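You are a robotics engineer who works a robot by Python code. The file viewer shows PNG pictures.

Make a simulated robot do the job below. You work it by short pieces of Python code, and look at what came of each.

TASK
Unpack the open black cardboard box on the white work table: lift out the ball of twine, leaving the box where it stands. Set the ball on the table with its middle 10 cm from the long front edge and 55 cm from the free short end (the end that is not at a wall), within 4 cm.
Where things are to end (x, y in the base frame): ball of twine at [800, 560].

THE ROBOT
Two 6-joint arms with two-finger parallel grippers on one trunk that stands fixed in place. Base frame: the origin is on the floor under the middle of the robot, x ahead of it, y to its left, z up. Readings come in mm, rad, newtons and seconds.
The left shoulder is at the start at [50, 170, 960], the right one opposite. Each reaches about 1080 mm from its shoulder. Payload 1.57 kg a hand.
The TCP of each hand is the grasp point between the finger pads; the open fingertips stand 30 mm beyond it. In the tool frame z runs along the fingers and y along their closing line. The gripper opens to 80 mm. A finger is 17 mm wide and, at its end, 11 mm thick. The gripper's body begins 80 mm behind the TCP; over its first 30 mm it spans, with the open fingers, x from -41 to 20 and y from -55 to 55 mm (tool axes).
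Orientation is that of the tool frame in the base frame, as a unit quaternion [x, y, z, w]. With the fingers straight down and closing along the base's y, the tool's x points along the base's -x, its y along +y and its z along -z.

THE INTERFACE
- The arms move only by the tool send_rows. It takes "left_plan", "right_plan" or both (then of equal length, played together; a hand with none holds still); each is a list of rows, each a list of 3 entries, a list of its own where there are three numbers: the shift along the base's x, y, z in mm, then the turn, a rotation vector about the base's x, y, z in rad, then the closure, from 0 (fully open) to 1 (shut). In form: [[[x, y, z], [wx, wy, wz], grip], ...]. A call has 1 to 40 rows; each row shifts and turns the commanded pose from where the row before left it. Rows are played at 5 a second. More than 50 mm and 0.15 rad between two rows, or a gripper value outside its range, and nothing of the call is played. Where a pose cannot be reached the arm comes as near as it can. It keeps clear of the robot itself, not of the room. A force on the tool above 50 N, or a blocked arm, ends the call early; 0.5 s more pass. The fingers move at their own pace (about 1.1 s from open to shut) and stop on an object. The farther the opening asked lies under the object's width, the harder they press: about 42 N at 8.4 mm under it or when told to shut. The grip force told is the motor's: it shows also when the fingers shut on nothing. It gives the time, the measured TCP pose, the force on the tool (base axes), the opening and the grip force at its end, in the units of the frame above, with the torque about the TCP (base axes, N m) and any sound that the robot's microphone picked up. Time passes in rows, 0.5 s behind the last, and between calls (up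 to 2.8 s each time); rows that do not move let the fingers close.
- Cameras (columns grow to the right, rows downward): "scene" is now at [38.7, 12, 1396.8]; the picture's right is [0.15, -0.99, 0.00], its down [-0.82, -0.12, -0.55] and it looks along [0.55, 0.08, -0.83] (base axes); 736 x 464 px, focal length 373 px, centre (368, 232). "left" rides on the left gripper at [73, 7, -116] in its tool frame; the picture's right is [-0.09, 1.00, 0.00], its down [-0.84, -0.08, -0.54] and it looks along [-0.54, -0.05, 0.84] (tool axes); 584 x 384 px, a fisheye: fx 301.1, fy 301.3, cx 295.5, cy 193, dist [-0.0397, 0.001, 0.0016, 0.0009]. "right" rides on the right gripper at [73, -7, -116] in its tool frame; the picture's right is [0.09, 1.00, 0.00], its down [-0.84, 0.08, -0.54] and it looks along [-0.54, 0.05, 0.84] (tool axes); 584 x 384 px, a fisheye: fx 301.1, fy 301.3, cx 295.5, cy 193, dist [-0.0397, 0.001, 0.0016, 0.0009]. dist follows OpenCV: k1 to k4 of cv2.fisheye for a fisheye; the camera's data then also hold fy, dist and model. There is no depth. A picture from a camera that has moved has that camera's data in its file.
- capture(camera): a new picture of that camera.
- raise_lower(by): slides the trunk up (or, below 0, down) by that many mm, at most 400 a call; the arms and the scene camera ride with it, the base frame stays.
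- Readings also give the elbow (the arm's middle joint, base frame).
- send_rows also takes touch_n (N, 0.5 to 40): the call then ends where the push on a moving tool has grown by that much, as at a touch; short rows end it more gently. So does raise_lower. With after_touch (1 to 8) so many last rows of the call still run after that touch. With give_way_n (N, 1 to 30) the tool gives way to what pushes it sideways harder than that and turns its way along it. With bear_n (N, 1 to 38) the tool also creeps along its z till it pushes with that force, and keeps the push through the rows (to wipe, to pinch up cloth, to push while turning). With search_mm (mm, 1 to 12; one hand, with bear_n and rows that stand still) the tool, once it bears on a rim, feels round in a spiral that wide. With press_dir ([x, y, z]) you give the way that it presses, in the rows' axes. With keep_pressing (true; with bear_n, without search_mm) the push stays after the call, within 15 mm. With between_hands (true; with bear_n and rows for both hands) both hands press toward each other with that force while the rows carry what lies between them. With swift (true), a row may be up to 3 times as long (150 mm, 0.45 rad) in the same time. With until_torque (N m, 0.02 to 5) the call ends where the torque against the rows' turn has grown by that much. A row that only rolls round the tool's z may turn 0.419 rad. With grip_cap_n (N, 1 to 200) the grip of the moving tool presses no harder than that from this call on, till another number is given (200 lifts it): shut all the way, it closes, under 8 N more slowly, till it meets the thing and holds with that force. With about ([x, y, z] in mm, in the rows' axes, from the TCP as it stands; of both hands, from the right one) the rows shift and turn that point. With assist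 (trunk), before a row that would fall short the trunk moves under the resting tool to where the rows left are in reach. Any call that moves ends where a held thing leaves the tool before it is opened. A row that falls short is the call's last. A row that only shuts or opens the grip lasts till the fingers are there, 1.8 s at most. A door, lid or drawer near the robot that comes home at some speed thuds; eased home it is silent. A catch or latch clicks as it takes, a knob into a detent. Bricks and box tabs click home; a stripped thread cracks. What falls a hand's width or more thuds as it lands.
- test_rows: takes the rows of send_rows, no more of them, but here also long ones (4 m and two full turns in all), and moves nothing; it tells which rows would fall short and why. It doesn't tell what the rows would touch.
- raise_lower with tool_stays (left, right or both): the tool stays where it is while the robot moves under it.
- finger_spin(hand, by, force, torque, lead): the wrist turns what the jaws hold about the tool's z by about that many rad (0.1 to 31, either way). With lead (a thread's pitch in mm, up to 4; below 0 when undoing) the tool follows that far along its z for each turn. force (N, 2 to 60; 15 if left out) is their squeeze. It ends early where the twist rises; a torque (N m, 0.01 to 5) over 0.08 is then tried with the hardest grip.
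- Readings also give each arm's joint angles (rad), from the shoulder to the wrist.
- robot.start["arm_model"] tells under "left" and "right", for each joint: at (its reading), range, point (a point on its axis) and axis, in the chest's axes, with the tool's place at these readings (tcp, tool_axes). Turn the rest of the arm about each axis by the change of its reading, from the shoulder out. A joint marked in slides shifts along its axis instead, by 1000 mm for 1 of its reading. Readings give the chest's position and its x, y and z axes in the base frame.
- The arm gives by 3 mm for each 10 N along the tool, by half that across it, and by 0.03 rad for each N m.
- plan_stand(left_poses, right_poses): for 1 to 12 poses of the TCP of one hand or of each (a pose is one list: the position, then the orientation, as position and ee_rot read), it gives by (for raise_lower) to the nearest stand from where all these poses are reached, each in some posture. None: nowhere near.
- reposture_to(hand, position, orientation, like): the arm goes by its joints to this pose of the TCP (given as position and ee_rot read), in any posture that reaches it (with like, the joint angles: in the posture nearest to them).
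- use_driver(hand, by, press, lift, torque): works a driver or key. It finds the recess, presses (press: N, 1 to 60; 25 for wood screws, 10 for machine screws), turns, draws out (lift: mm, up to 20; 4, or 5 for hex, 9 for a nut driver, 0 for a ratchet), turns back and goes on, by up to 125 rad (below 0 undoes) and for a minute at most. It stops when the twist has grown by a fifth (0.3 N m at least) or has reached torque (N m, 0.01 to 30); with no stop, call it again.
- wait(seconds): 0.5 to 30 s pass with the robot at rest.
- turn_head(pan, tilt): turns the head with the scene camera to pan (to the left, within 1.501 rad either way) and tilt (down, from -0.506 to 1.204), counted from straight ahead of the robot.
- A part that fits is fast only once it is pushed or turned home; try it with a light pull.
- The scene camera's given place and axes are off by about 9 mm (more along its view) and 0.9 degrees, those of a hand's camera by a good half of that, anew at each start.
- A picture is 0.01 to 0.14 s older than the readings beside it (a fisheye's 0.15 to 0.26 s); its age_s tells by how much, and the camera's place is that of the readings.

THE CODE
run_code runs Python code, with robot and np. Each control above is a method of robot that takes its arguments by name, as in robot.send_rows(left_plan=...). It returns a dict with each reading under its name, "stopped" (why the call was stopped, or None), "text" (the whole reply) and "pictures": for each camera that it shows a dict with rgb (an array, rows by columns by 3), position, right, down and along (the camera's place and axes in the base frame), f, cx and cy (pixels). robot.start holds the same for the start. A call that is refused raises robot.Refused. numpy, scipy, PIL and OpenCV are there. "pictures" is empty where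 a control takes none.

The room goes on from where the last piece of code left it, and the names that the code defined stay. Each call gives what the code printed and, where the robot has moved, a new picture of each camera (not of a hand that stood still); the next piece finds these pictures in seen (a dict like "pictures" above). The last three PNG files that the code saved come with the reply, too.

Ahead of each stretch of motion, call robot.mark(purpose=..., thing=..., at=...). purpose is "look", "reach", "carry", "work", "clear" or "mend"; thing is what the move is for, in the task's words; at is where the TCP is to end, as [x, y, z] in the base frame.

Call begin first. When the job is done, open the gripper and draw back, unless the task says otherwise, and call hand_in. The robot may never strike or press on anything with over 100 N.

Request:
begin()

```text
The code runs in /workdir/runs/start0.
t: 0.0
left_position: [793.7, 170.1, 738.8]
left_ee_rot: [0.0, 1.0, 0.0, -0.001]
left_contact_force: [-0.4, 0.3, -0.4]
left_wrist_torque: [-0.02, 0.06, -0.03]
left_opening: 79.8
left_gripper_force: 0.0
left_joint angles: [0.0, 0.0, 0.161, 0.183, 0.0, -1.571, 0.0]
left_elbow: [695.5, 166.3, 961.7]
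right_position: [811.6, -46.7, 738.6]
right_ee_rot: [0.001, 1.0, -0.001, 0.0]
right_contact_force: [-0.4, 0.2, 0.1]
right_wrist_torque: [-0.02, 0.01, 0.0]
right_opening: 80.2
right_gripper_force: 0.0
right_joint angles: [-0.161, 0.0, 0.183, 0.187, 0.0, -1.569, 0.161]
right_elbow: [710.7, -62.1, 960.6]
trunk travel left (down, up): [-465.0, 505.0]
chest position: [0.1, -0.6, 959.0]
chest axes: [[1.0, -0.0002, -0.001], [0.0002, 1.0, -0.0002], [0.001, 0.0002, 1.0]]
head pan, tilt: [0.15, 0.983]
at 0 s; pictures: scene, right, left
```

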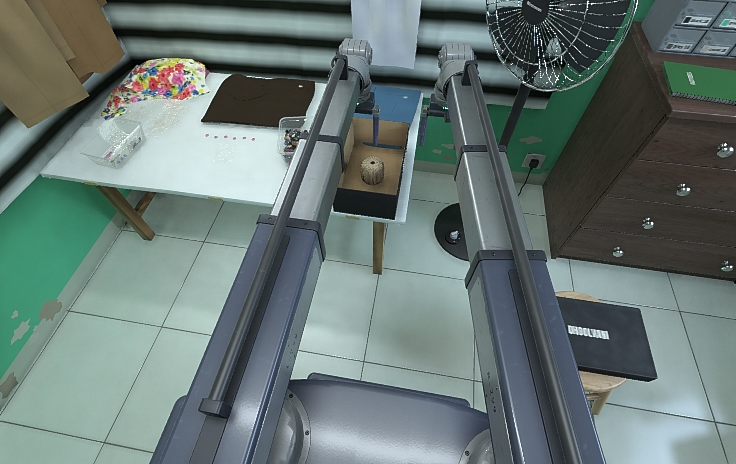

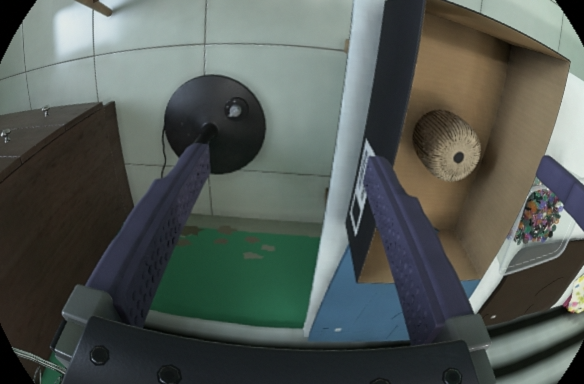

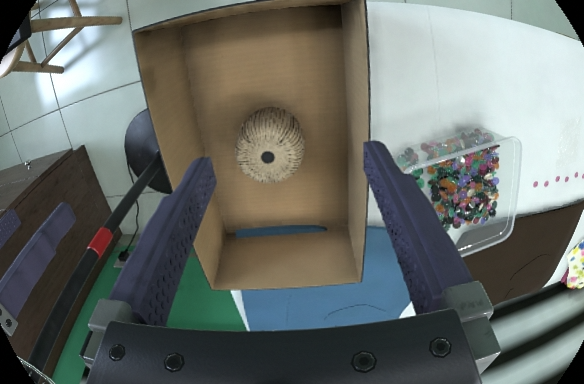

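```python
from PIL import Image
import cv2
P=robot.start['pictures']
for k,v in P.items():
    print(k,{a:b for a,b in v.items() if a!='rgb'})
    Image.fromarray(v['rgb']).resize((v['rgb'].shape[1]*2,v['rgb'].shape[0]*2),Image.LANCZOS).save(k+'0.png')
print(robot.start['arm_model'])
```

```text
scene {'position': array([  38.7,   12. , 1396.8]), 'right': array([ 0.1493, -0.9888,  0.    ]), 'down': array([-0.8227, -0.1243, -0.5547]), 'along': array([ 0.5485,  0.0828, -0.8321]), 'f': 373.1, 'cx': 368.0, 'cy': 232.0, 'age_s': 0.129}
right {'position': array([738.8, -52.1, 855.1]), 'right': array([-9.190e-02,  9.958e-01, -5.000e-04]), 'down': array([0.8369, 0.0776, 0.5417]), 'along': array([ 0.5395,  0.0494, -0.8406]), 'f': 301.1, 'cx': 295.5, 'cy': 193.0, 'fy': 301.3, 'dist': array([-0.0397,  0.001 ,  0.0016,  0.0009]), 'model': 'fisheye', 'age_s': 0.25}
left {'position': array([720.7, 176. , 854.9]), 'right': array([9.170e-02, 9.958e-01, 2.000e-04]), 'down': array([ 0.8375, -0.0772,  0.5409]), 'along': array([ 0.5386, -0.0494, -0.8411]), 'f': 301.1, 'cx': 295.5, 'cy': 193.0, 'fy': 301.3, 'dist': array([-0.0397,  0.001 ,  0.0016,  0.0009]), 'model': 'fisheye', 'age_s': 0.212}
{'left': {'at': [0.0, 0.0, 0.15987, 0.18256, 0.0, -1.5708, 0.0], 'range': [[-1.8675, 1.8675], [0.0, 0.0], [0.0, 0.24435], [0.0, 0.24435], [-2.86234, 2.86234], [-2.00713, 2.00713], [-3.00197, 3.00197]], 'point': [[49.2, 169.9, -109.2], [49.1, 169.8, 0.8], [489.0, 169.8, 1.2], [691.7, 169.8, 1.4], [691.7, 169.8, 1.4], [791.7, 169.8, 1.5], [791.7, 169.8, -63.5]], 'axis': [[-0.001, -0.0002, 1.0], [0.0, 0.0, 0.0], [1.0, 0.0, 0.001], [1.0, 0.0, 0.001], [-1.0, 0.0, -0.001], [0.0, -1.0, -0.0002], [-0.0009, -0.0002, 1.0]], 'slides': [False, False, True, True, False, False, False], 'tcp': [791.9, 169.9, -218.5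], 'tool_axes': [[-1.0, 0.0, -0.0009], [0.0, 1.0, 0.0002], [0.0009, 0.0002, -1.0]]}, 'right': {'at': [-0.16074, 0.0, 0.18361, 0.18658, 0.0, -1.56975, 0.16109], 'range': [[-1.8675, 1.8675], [0.0, 0.0], [0.0, 0.24435], [0.0, 0.24435], [-2.86234, 2.86234], [-2.00713, 2.00713], [-3.00197, 3.00197]], 'point': [[49.2, -170.1, -109.3], [49.1, -170.2, 0.7], [506.7, -96.0, 1.2], [710.7, -62.9, 1.4], [710.7, -62.9, 1.4], [809.4, -46.9, 1.5], [809.5, -46.8, -63.6]], 'axis': [[0.001, 0.0002, -1.0], [0.0, 0.0, 0.0], [0.9871, 0.1601, 0.001], [0.9871, 0.1601, 0.001], [0.9871, 0.1601, 0.001], [0.1601, -0.9871, 0.0], [0.002, 0.0003, -1.0]], 'slides': [False, False, True, True, False, False, False], 'tcp': [809.8, -46.8, -218.6], 'tool_axes': [[-1.0, 0.0002, -0.002], [0.0002, 1.0, 0.0003], [0.002, 0.0003, -1.0]]}}
at 0 s; pictures: scene0.png, right0.png, left0.png
```

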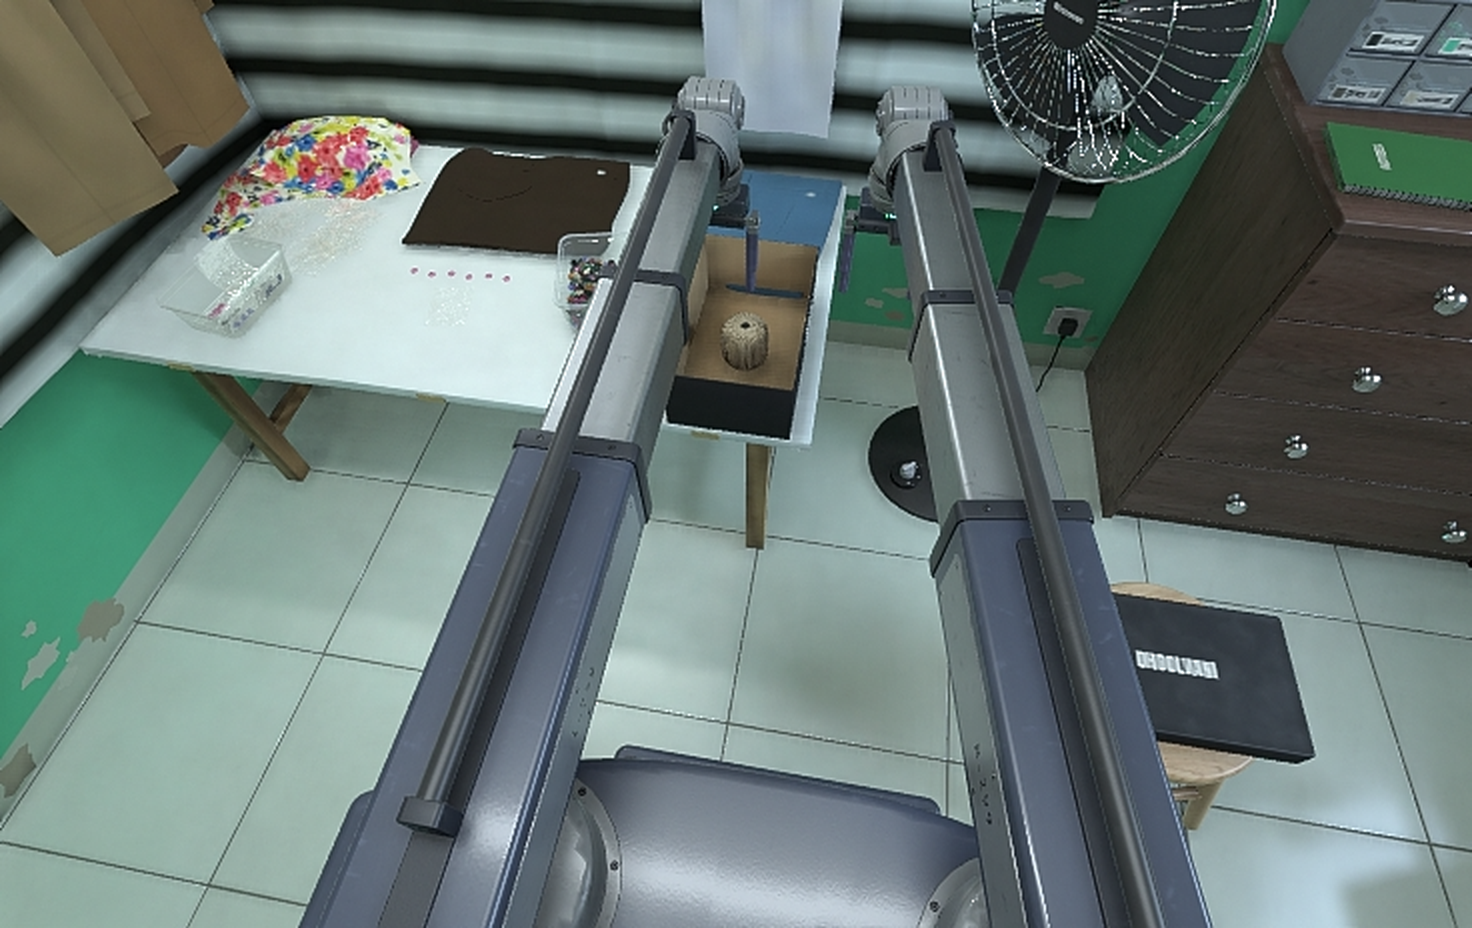

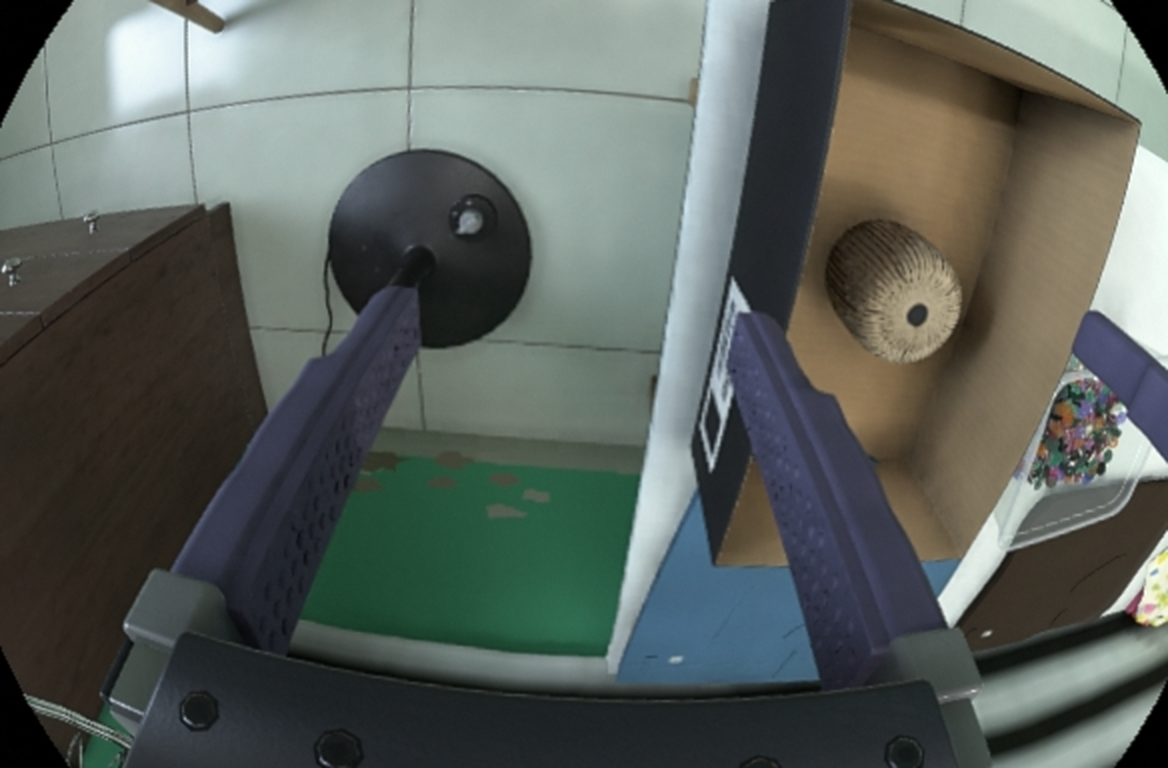

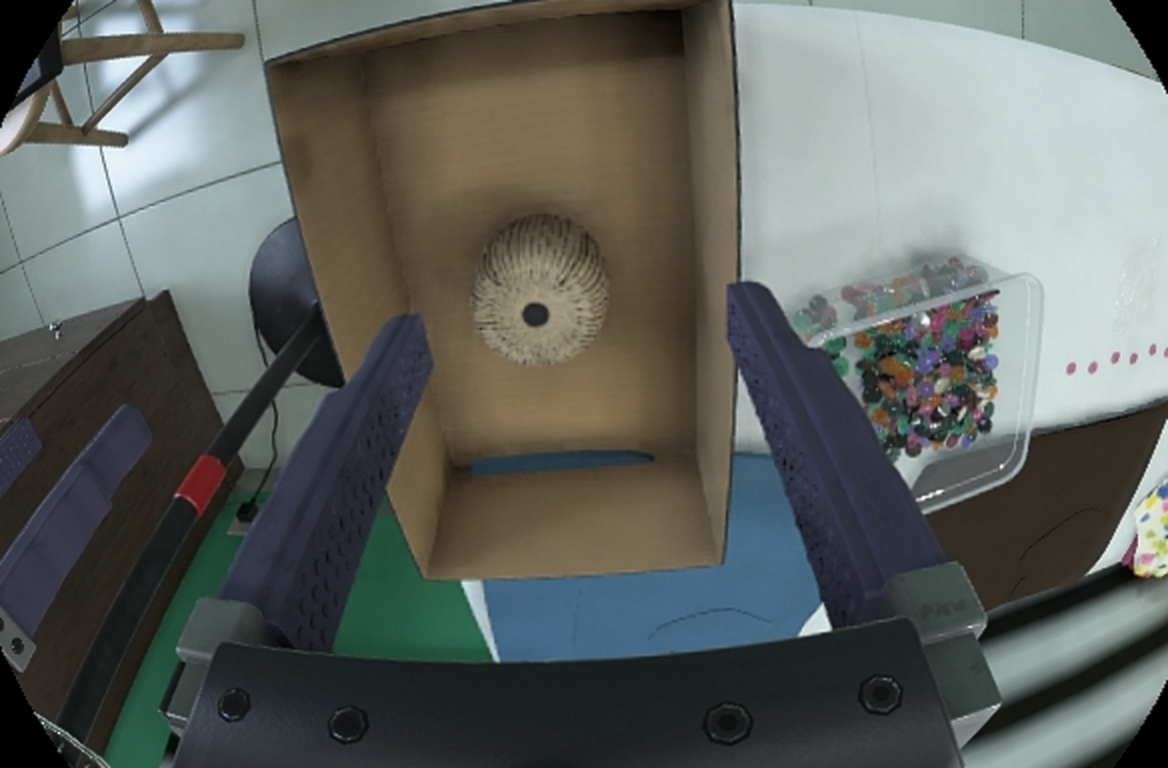

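```python
def ray(c,u,v):
    if c.get('model')=='fisheye':
        K=np.array([[c['f'],0,c['cx']],[0,c['fy'],c['cy']],[0,0,1]])
        xd=(u-c['cx'])/c['f']; yd=(v-c['cy'])/c['fy']; td=np.hypot(xd,yd); t=td
        k=c['dist']
        for i in range(30):
            t=td/(1+k[0]*t**2+k[1]*t**4+k[2]*t**6+k[3]*t**8)
        d=np.array([np.sin(t)*xd/td,np.sin(t)*yd/td,np.cos(t)])
    else:
        d=np.array([(u-c['cx'])/c['f'],(v-c['cy'])/c['f'],1])
    d=d[0]*c['right']+d[1]*c['down']+d[2]*c['along']
    return np.array(c['position']),d/np.linalg.norm(d)
def proj(c,p):
    q=np.array(p)-c['position']; x,y,z=q@c['right'],q@c['down'],q@c['along']
    if c.get('model')=='fisheye':
        r=np.hypot(x,y); t=np.arctan2(r,z); k=c['dist']; td=t*(1+k[0]*t**2+k[1]*t**4+k[2]*t**6+k[3]*t**8)
        return np.array([c['cx']+c['f']*td*x/r,c['cy']+c['fy']*td*y/r])
    return np.array([c['cx']+c['f']*x/z,c['cy']+c['f']*y/z])
def tri(rs):
    A=np.zeros((3,3));b=np.zeros(3)
    for o,d in rs:
        M=np.eye(3)-np.outer(d,d);A+=M;b+=M@o
    p=np.linalg.solve(A,b)
    return p.round(1),[round(float(np.linalg.norm(np.cross(p-o,d))),1) for o,d in rs]
def atz(c,u,v,z):
    o,d=ray(c,u,v); return (o+d*(z-o[2])/d[2]).round(1)
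S,L,R=P['scene'],P['left'],P['right']
h=lambda c,u,v: ray(c,u/2-.25,v/2-.25)
print('hole',tri([h(L,535.5,314.5),h(R,917,315)]),tri([h(L,535.5,314.5),h(R,917,315),h(S,745,325)]))
print('rim far right',tri([h(L,423,579),h(R,716,565)]),tri([h(L,423,579),h(R,716,565),h(S,819,247)]))
print('rim far left',tri([h(L,724,563),h(R,958,560)]))
print('rim near right',tri([h(L,266,63),h(S,797,391)]))
print('rim near left',tri([h(R,1140,124),h(S,674,375)]))
print('floor near left',tri([h(R,1021,90),h(L,684,12)]))
print('floor far left',tri([h(R,912,465),h(L,696,453)]))
def crop(c,x0,y0,x1,y1,s,name):
    Image.fromarray(c['rgb'][y0:y1,x0:x1]).resize(((x1-x0)*s,(y1-y0)*s),Image.BICUBIC).save(name)
crop(S,180,70,460,240,5,'a.png');crop(L,220,90,320,200,8,'b.png');crop(R,400,95,500,195,8,'c.png')
```

```text
hole (array([846.6, 136.8, 589.1]), [0.1, 0.1]) (array([846.1, 131.7, 577.7]), [6.5, 11.1, 16.6])
rim far right (array([1000. ,   45.4,  627.8]), [1.8, 1.8]) (array([997.5,  37.5, 619.3]), [8.8, 13.1, 21.5])
rim far left (array([1002.1,  229.9,  626.8]), [2.9, 2.9])
rim near right (array([698.,  28., 597.]), [1.0, 1.0])
rim near left (array([689.5, 203.8, 632.8]), [16.4, 16.4])
floor near left (array([701.1, 227.3, 517.9]), [2.3, 2.3])
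floor far left (array([991.4, 224.7, 533.8]), [3.0, 3.0])
at 0 s; pictures: a.png, b.png, c.png
```

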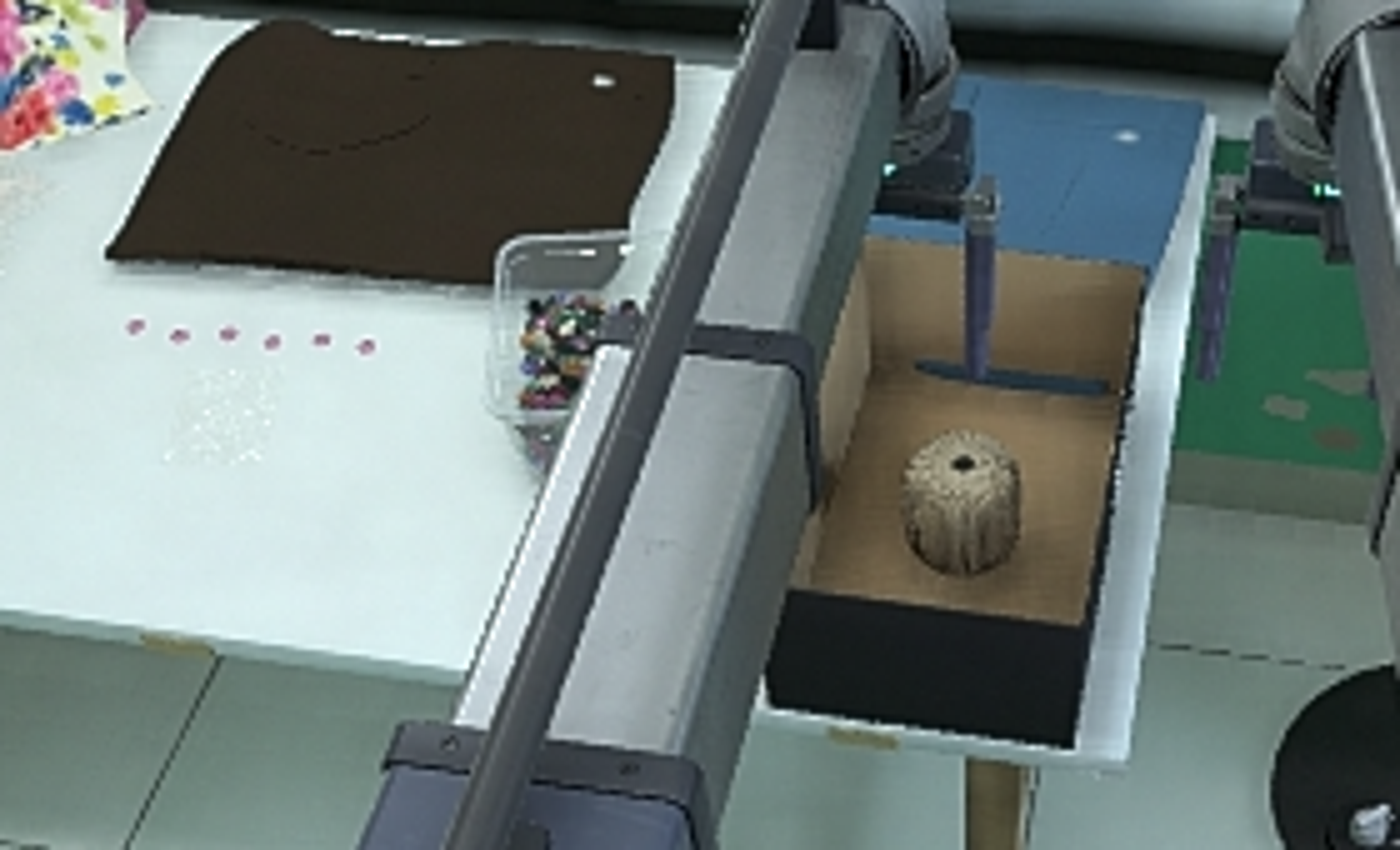

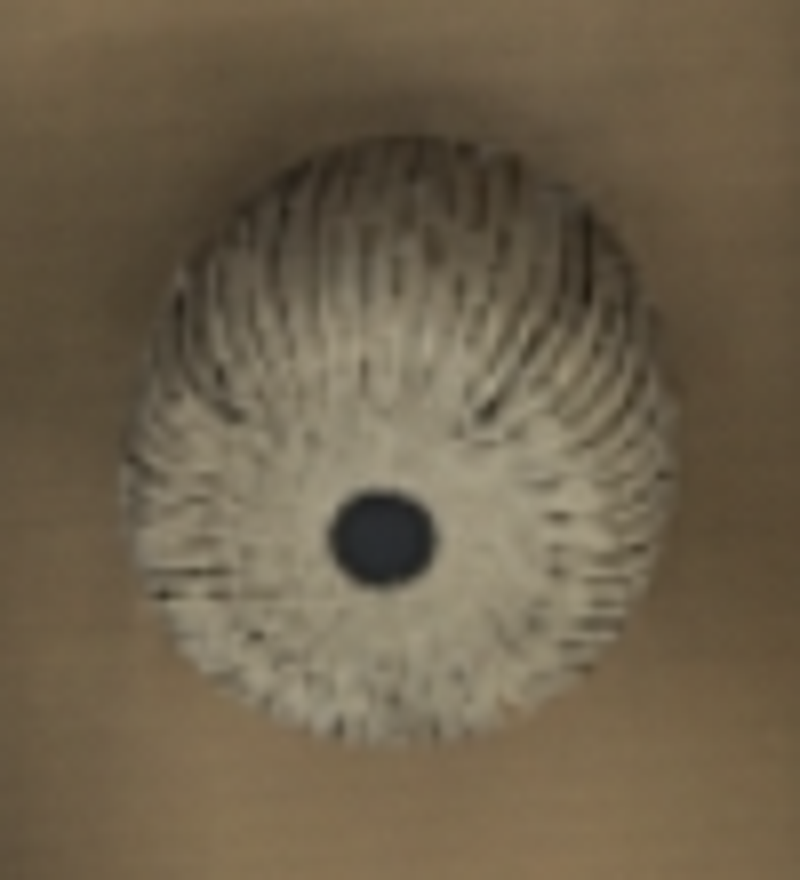

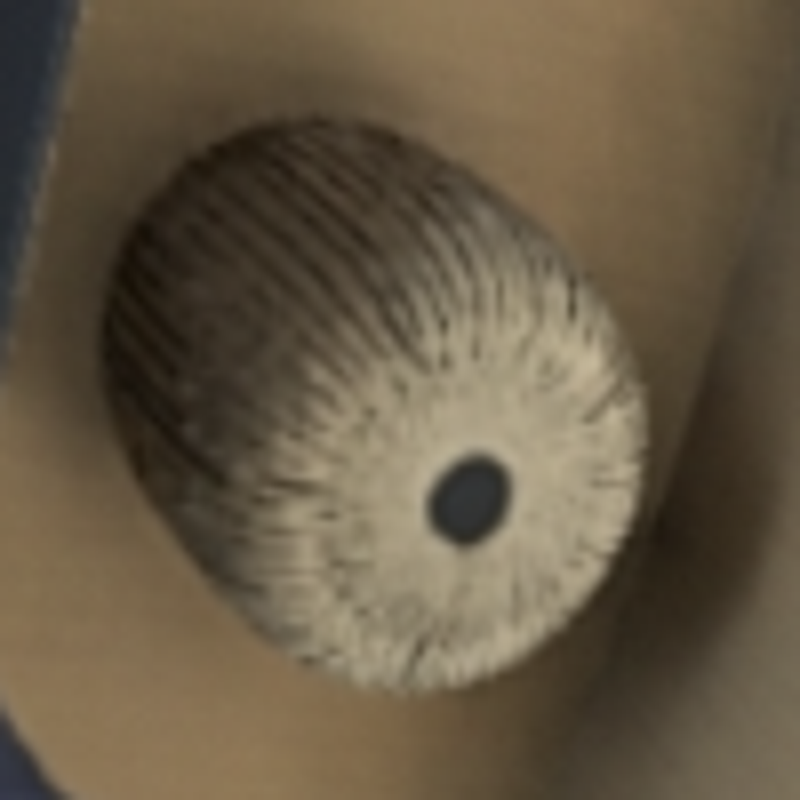

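```python
from scipy.spatial.transform import Rotation as Rot
def overlay(c,pts,name,s=2,box=None):
    im=cv2.resize(c['rgb'],None,fx=s,fy=s,interpolation=cv2.INTER_CUBIC).copy()
    for p in pts:
        u=(proj(c,p)+.5)*s-.5
        cv2.circle(im,(int(round(u[0])),int(round(u[1]))),2,(255,0,0),-1)
    if box: im=im[box[1]*s:box[3]*s,box[0]*s:box[2]*s]
    Image.fromarray(im).save(name)
st=robot.start
for hand,c,n in (('left',L,'a.png'),('right',R,'b.png')):
    p=np.array(st[hand+'_position']);Rm=Rot.from_quat(st[hand+'_ee_rot']).as_matrix()
    pts=[p+Rm@np.array([x,y,30]) for x in(-8.5,0,8.5) for y in(-51,-40,40,51)]
    overlay(c,pts,n,5,(160,100,430,230))
for z in (510,520,530):
    print(z,'corner',atz(S,405.5,222,z),'far',atz(S,423,93,z),'left',atz(S,41,174,z),'R edge',atz(R,352.5,5,z),atz(R,305,330,z),'L front',atz(L,400,3,z),atz(L,580,40,z))
    print('beads',atz(S,253,139.2,z),atz(L,535.3,184,z),'glitter',atz(S,224,162,z),atz(L,570,120,z))
print('tub', tri([h(L,1022,478),h(R,1122,515)]))
print('fan base',atz(S,462,231,20),atz(R,215,124,20))
overlay(S,[[800+36*np.cos(a),560+36*np.sin(a),520] for a in np.arange(0,6.28,.4)],'c.png',4,(150,60,460,240))
```

```text
510 corner [674.1  -2.4 510. ] far [1282.2  -11.6  510. ] left [ 687.3 1163.8  510. ] R edge [709.1   8.1 510. ] [1310.6   21.3  510. ] L front [697.7 297.1 510. ] [691.8 639.4 510. ]
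beads [942.1 546.7 510. ] [961.8 582.  510. ] glitter [824.6 606.1 510. ] [836.4 639.5 510. ]
520 corner [666.9  -2.2 520. ] far [1268.2  -11.3  520. ] left [ 680.  1150.8  520. ] R edge [709.9   6.4 520. ] [1294.    19.1  520. ] L front [698.3 293.6 520. ] [692.6 626.  520. ]
beads [931.9 540.6 520. ] [954.8 570.3 520. ] glitter [815.8 599.4 520. ] [833.  626.1 520. ]
530 corner [659.8  -2.1 530. ] far [1254.1  -11.1  530. ] left [ 672.7 1137.8  530. ] R edge [710.8   4.6 530. ] [1277.4   17.   530. ] L front [699.  290.1 530. ] [693.5 612.6 530. ]
beads [921.7 534.6 530. ] [947.8 558.5 530. ] glitter [806.9 592.7 530. ] [829.7 612.6 530. ]
tub (array([990.3, 462.2, 605.6]), [3.3, 3.3])
fan base [1013.9 -263.1   20. ] [1052.2 -265.9   20. ]
at 0 s; pictures: a.png, b.png, c.png
```

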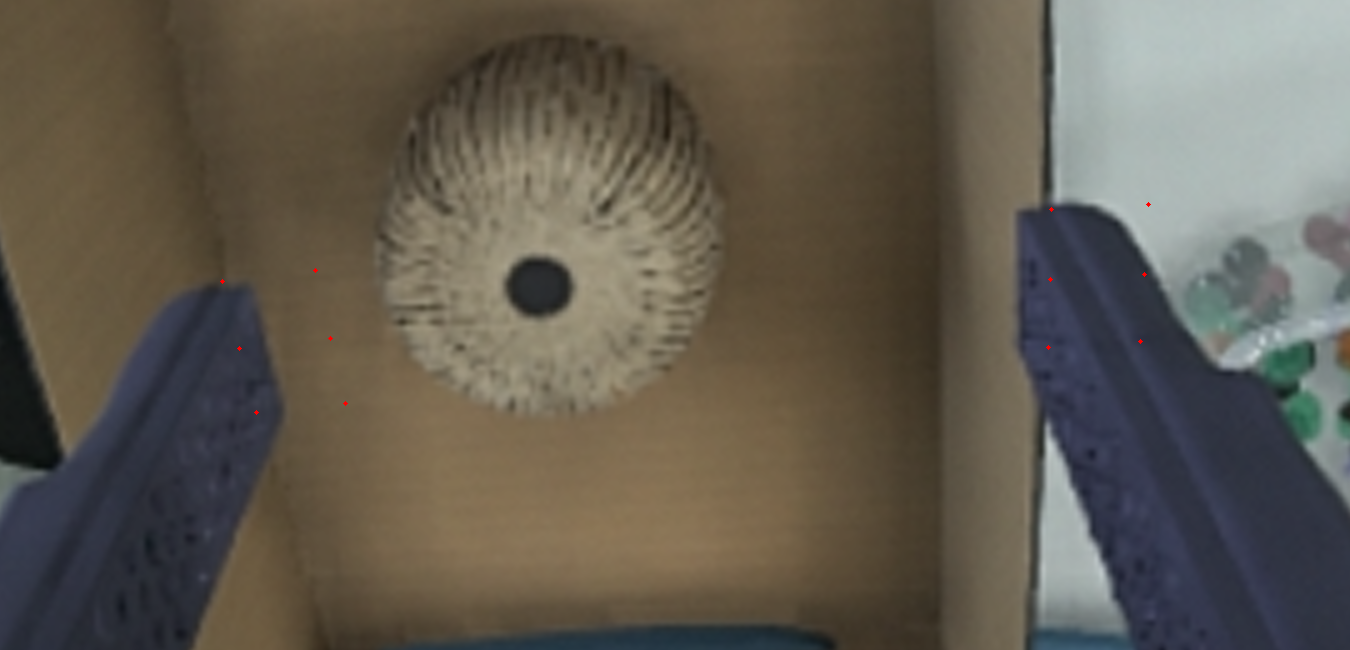

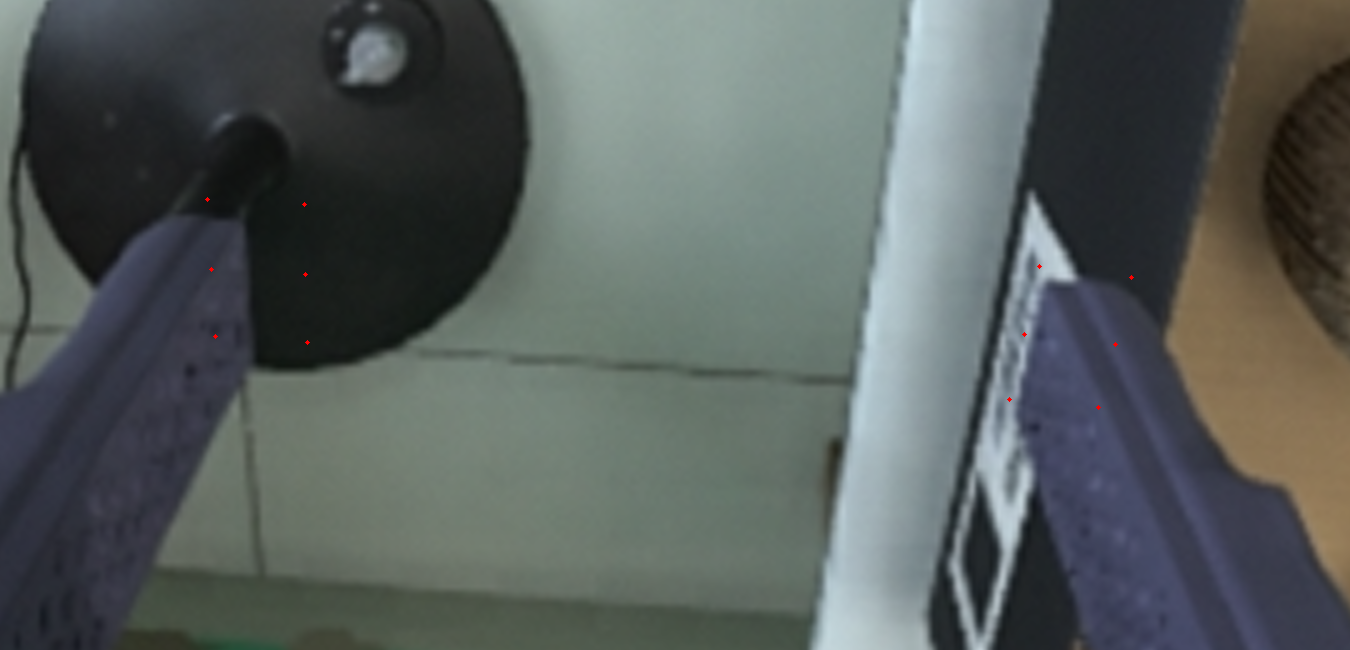

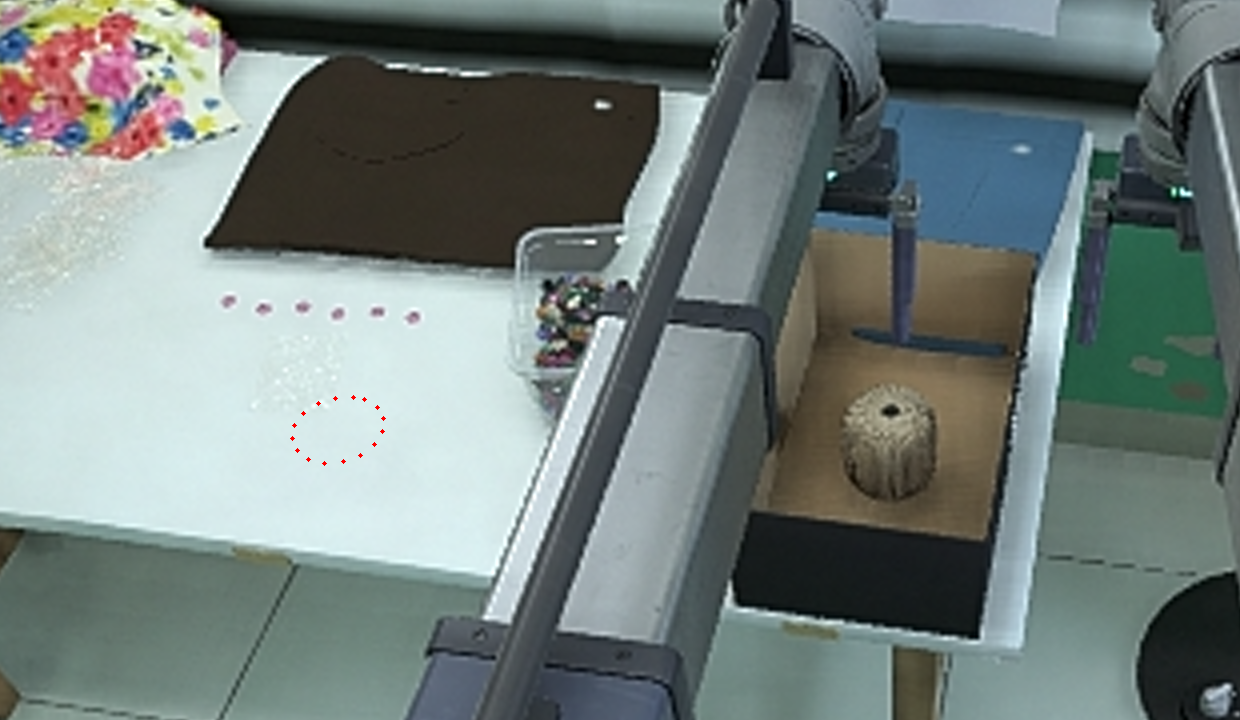

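```python
from scipy.optimize import least_squares
def corr(c,e):
    B=np.array([c['right'],c['down'],c['along']]).T
    B2=B@Rot.from_rotvec(e[3:]).as_matrix()
    d=dict(c);d['position']=c['position']+B@e[:3];d['right'],d['down'],d['along']=B2.T
    return d
hh=lambda u,v:np.array([u/2-.25,v/2-.25])
f5=lambda u,v:np.array([160+(u+.5)/5-.5,100+(v+.5)/5-.5])
s5=lambda u,v:np.array([180+(u+.5)/5-.5,70+(v+.5)/5-.5])
cams={'L':(L,0),'R':(R,1),'S':(S,2)}
obs={'hole':{'L':np.array([220+383.5/8-.5,90+539/8-.5]),'R':np.array([400+470/8-.5,95+500/8-.5]),'S':s5(963,464)},
'rfr':{'L':hh(423,579),'R':hh(716,565),'S':s5(1146,266)},
'rfl':{'L':hh(724,563),'R':hh(958,560)},
'rnr':{'L':hh(266,63),'S':s5(1089,628)},
'fnl':{'L':hh(684,12),'R':hh(1021,90)},
'bead':{'L':hh(1071,368),'S':s5(367,347)},
'bluedot':{'R':hh(676,660),'S':s5(1127,135)},
'browndot':{'R':hh(987,633),'S':s5(603,81)},
'farcorner':{'R':hh(608,658),'S':s5(1216,116)},
'knob':{'R':hh(470,221),'S':hh(908,469)},
}
tips={'L':[((8.5,-1),f5(249,284)),((-8.5,-1),f5(284,412)),((8.5,1),f5(1018,212)),((-8.5,1),f5(1020,347))],
'R':[((8.5,-1),f5(244,221)),((-8.5,-1),f5(254,360)),((8.5,1),f5(1044,282)),((-8.5,1),f5(1018,415))]}
poses={k:(np.array(st[n+'_position']),Rot.from_quat(st[n+'_ee_rot']).as_matrix()) for k,n in(('L','left'),('R','right'))}
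def solve():
    names=list(obs)
    x0=np.concatenate([np.zeros(18),[41,30]]+[tri([ray(cams[k][0],*u) for k,u in obs[n].items()])[0] for n in names])
    def res(x):
        E=x[:18].reshape(3,6);r=[]
        for i,(a,b) in enumerate(((3.5,.006),(3.5,.006),(7,.011))): r+=list(E[i,:3]/a)+list(E[i,3:]/b)
        r+=[(x[18]-41)/1.5,(x[19]-30)/1.5]
        C={k:corr(c,E[i]) for k,(c,i) in cams.items()}
        for k in tips:
            p,Rm=poses[k]
            for (a,s),u in tips[k]: r+=list((proj(C[k],p+Rm@np.array([a,s*x[18],x[19]]))-u)/1.0)
        for j,n in enumerate(names):
            p=x[20+3*j:23+3*j]
            for k,u in obs[n].items(): r+=list((proj(C[k],p)-u)/(.4 if n=='hole' else 1.))
        return np.array(r)
    s=least_squares(res,x0,x_scale='jac',loss='soft_l1')
    x=s.x;sd=np.sqrt(np.diag(np.linalg.inv(s.jac.T@s.jac)))
    print('cost',s.cost);print(x[:18].reshape(3,6).round(3),x[18:20])
    for j,n in enumerate(names):print(n,x[20+3*j:23+3*j].round(1),sd[20+3*j:23+3*j].round(1))
    return x[:18].reshape(3,6),{n:x[20+3*j:23+3*j] for j,n in enumerate(names)}
np.set_printoptions(suppress=True)
E,pts=solve()
Lc=corr(L,E[0])
o,a=ray(Lc,220+120/8-.5,90+490/8);o,b=ray(Lc,220+681/8-.5,90+450/8)
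print('dia',2*np.sin(np.arccos(a@b)/2)*np.linalg.norm(pts['hole']-[0,0,25]-o))
print(robot.test_rows(left_plan=[[[52/5,-29/5,-90/5],[0,0,0],0]]*5+[[[0,0,-18],[0,0,0],0]]*5)['text'])
```

```text
cost 10.277650082699415
[[ 5.265 -0.181 -2.659  0.001  0.001  0.004]
 [ 3.393 -2.117  4.097 -0.    -0.005  0.006]
 [-2.78  -2.935 -1.943  0.014 -0.014 -0.005]] [42.59322398 29.86022101]
hole [849.3 141.3 581.5] [1.7 0.9 3.2]
rfr [1004.    47.5  622.4] [3.4 1.3 3.8]
rfl [1011.3  237.4  618. ] [4.5 2.3 4.6]
rnr [697.9  48.4 621.8] [1.8 2.2 4.6]
fnl [700.9 236.3 506. ] [2.1 2.1 5.7]
bead [952.  572.3 526.2] [7.4 9.1 9.8]
bluedot [1254.    79.2  537.4] [28.3  6.3 18.2]
browndot [1258.6  485.7  537.3] [12.   9.3  9.3]
farcorner [1357.2   21.5  476.8] [89.3  9.9 55.2]
knob [ 989.4 -195.    64.5] [10.4  6.  23. ]
dia 76.70426521021602
left hand would fall short: row 1, 2, 3, 4, 5, 6, 7, 8, 9, 10 (row 1: the arm can't take that pose from this posture; short by 21.0 mm and 0.0 rad; no clear posture reaches the last pose from here; with assist the robot looks for a place from which the rows are in reach)
at 0 s; pictures: scene
```

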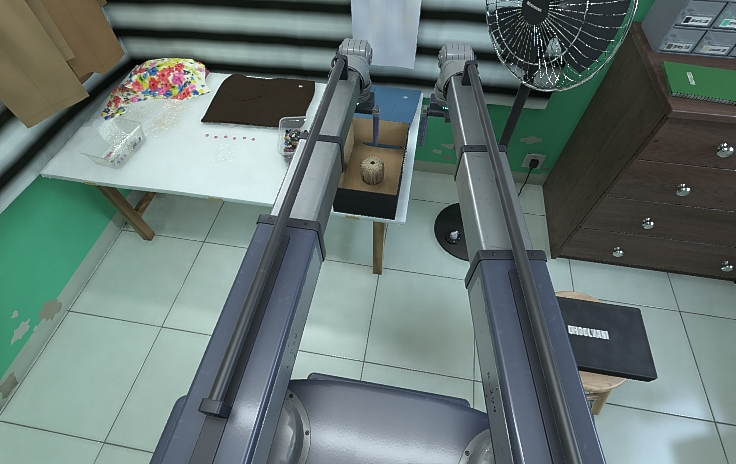

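```python
print(robot.test_rows(left_plan=[[[55/5,-29/5,0],[0,0,0],0]]*5+[[[-49/12,419/12,0],[0,0,0.04],0]]*12)['text'])
print(robot.plan_stand(left_poses=[[849,141,555,0,1,0,0],[800,560,555,0,1,0,0]])['text'])
```

```text
left hand would fall short: row 16 (row 16: the arm is stretched; short by 24.0 mm and 0.035 rad; another posture of the arm reaches the last pose; with assist the robot looks for a place from which the rows are in reach)
by: None
at 0 s; pictures: scene
```

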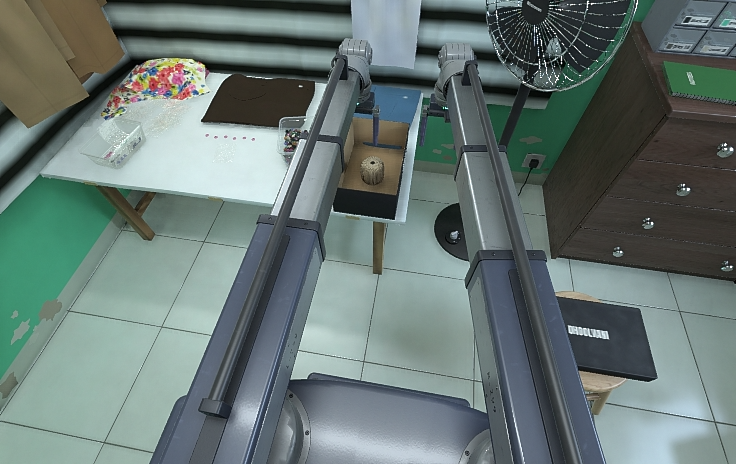

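```python
robot.mark(purpose='reach',thing='ball of twine',at=[849,141,550])
def ease(n):
    t=np.linspace(0,1,n+1);return np.diff(3*t**2-2*t**3)
d=np.array([849-793.7,141.3-170.1,0])
r=robot.send_rows(left_plan=[[(d*w).tolist(),[0,0,0],0] for w in ease(5)]);print(r['text'])
r=robot.raise_lower(by=-100);print(r['text'])
```

```text
t: 1.5
left_position: [849.7, 139.9, 737.5]
left_ee_rot: [0.0, 1.0, 0.0, -0.002]
left_contact_force: [-0.7, -0.1, -0.1]
left_wrist_torque: [0.0, -0.05, -0.03]
left_opening: 79.8
left_gripper_force: 0.1
left_joint angles: [-0.037, 0.0, 0.188, 0.211, 0.0, -1.573, 0.037]
left_elbow: [751.3, 144.5, 963.2]
right_position: [811.4, -46.7, 738.5]
right_ee_rot: [0.001, 1.0, -0.001, -0.001]
right_contact_force: [-0.2, 0.2, -0.2]
right_wrist_torque: [0.01, -0.01, 0.02]
right_opening: 80.2
right_gripper_force: 0.1
right_joint angles: [-0.161, 0.0, 0.183, 0.187, 0.0, -1.571, 0.161]
right_elbow: [710.7, -62.1, 960.6]
left joints allow a turn about the tool's z of: [2.967, -2.967]
trunk travel left (down, up): [-465.0, 505.0]
chest position: [0.2, -0.7, 959.0]
chest axes: [[1.0, 0.0, -0.001], [0.0, 1.0, -0.0001], [0.001, 0.0001, 1.0]]
head pan, tilt: [0.15, 0.983]
t: 3.2
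left_position: [848.1, 140.8, 638.0]
left_ee_rot: [0.0, 1.0, 0.0, -0.001]
left_contact_force: [-0.1, 1.1, 0.0]
left_wrist_torque: [0.02, 0.02, 0.01]
left_opening: 79.8
left_gripper_force: 0.2
left_joint angles: [-0.037, 0.0, 0.188, 0.211, 0.0, -1.573, 0.037]
left_elbow: [747.3, 144.5, 860.5]
right_position: [811.6, -46.8, 637.8]
right_ee_rot: [0.001, 1.0, -0.001, -0.001]
right_contact_force: [-0.4, -0.6, 0.6]
right_wrist_torque: [-0.01, 0.01, -0.04]
right_opening: 80.2
right_gripper_force: 0.0
right_joint angles: [-0.161, 0.0, 0.183, 0.187, 0.0, -1.571, 0.161]
right_elbow: [712.6, -63.4, 856.5]
trunk travel left (down, up): [-365.0, 605.0]
chest position: [1.6, -0.1, 860.0]
chest axes: [[1.0, 0.0, -0.0009], [0.0, 1.0, -0.0001], [0.0009, 0.0001, 1.0]]
head pan, tilt: [0.15, 0.983]
at 3 s; pictures: scene, right, left
```

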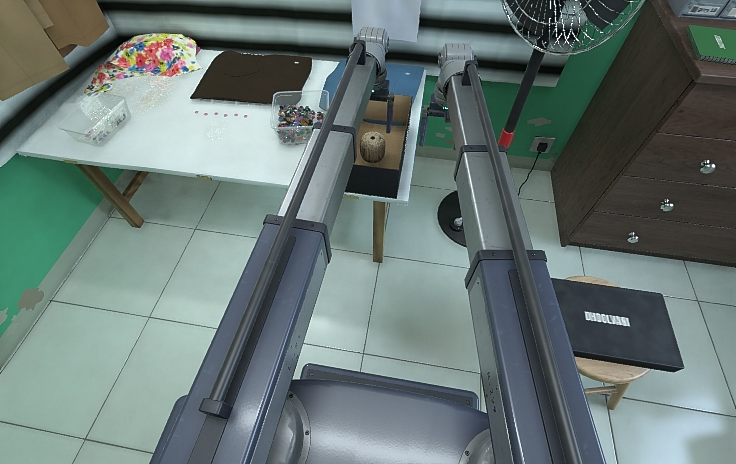

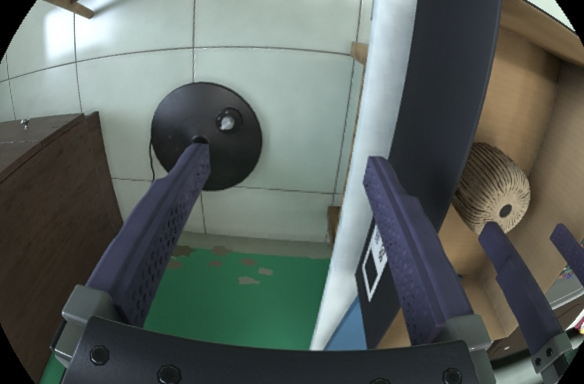

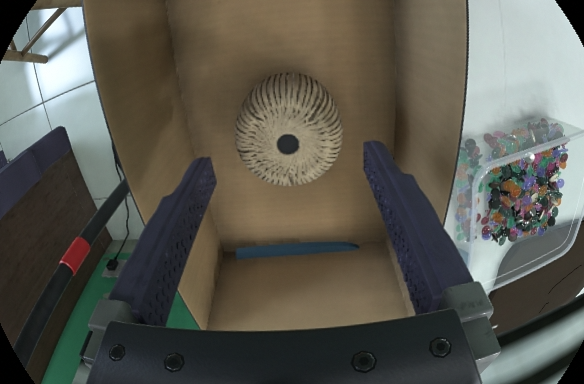

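```python
P1=dict(seen);L1,R1,S1=P1['left'],P1['right'],P1['scene']
def holec(c,u,v,r=16):
    g=c['rgb'][v-r:v+r+1,u-r:u+r+1,0].astype(float)
    m=(g<(g[r,r]+np.percentile(g,80))/2).astype(np.uint8)
    n,lab=cv2.connectedComponents(m,connectivity=4);ys,xs=np.nonzero(lab==lab[r,r])
    return np.array([u-r+xs.mean(),v-r+ys.mean()]),2*np.sqrt(len(xs)/np.pi)
print(holec(L,267,157),holec(L1,288,144),holec(R,458,157),holec(R1,506,210))
cams.update({'L1':(L1,0),'R1':(R1,1),'S1':(S1,2)})
obs['hole'].update({'L':holec(L,267,157)[0],'L1':holec(L1,288,144)[0],'R':holec(R,458,157)[0],'R1':holec(R1,506,210)[0]})
obs['bluetip']={'L':hh(654,457),'L1':np.array([359.5,246])}
obs['ffl']={'L':hh(696,453),'L1':np.array([386,239]),'R':hh(912,465)}
E,pts=solve()
crop(L1,220,60,360,200,7,'a.png');crop(R1,440,120,584,280,6,'b.png');crop(S1,260,70,450,220,6,'c.png')
```

```text
(array([267.34108527, 156.96899225]), np.float64(12.815923738491737)) (array([287.56593407, 143.92032967]), np.float64(21.528102431092233)) (array([458.33695652, 157.22826087]), np.float64(10.823032759612019)) (array([505.10169492, 210.68644068]), np.float64(12.257335203001883))
cost 17.36348874670007
[[ 3.407 -0.938 -2.585 -0.004  0.011  0.005]
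 [ 2.799 -2.52   4.538 -0.002 -0.001  0.005]
 [-2.117 -4.159 -1.802  0.014 -0.016 -0.004]] [42.45997632 29.74780714]
hole [850.4 142.6 582.4] [1.4 0.5 2.9]
rfr [1005.6   48.9  621.8] [3.2 1.2 3.7]
rfl [1012.2  239.3  618.7] [4.  2.3 4.4]
rnr [699.4  49.5 622.1] [1.8 2.1 4.6]
fnl [701.4 237.4 505.1] [2.2 2.1 5.5]
bead [949.3 571.4 532.6] [7.3 9.  9.4]
bluedot [1252.7   80.7  539.3] [26.7  6.1 17.1]
browndot [1256.3  486.1  540.4] [11.1  9.1  8.6]
farcorner [1353.5   23.4  480.2] [89.8 10.3 55. ]
knob [ 991.8 -192.8   62.7] [10.5  5.4 23.3]
bluetip [994.3 203.2 529.8] [10.1  2.3 11.1]
ffl [1001.6  235.7  519.4] [4.5 2.4 5.8]
at 3 s; pictures: a.png, b.png, c.png
```

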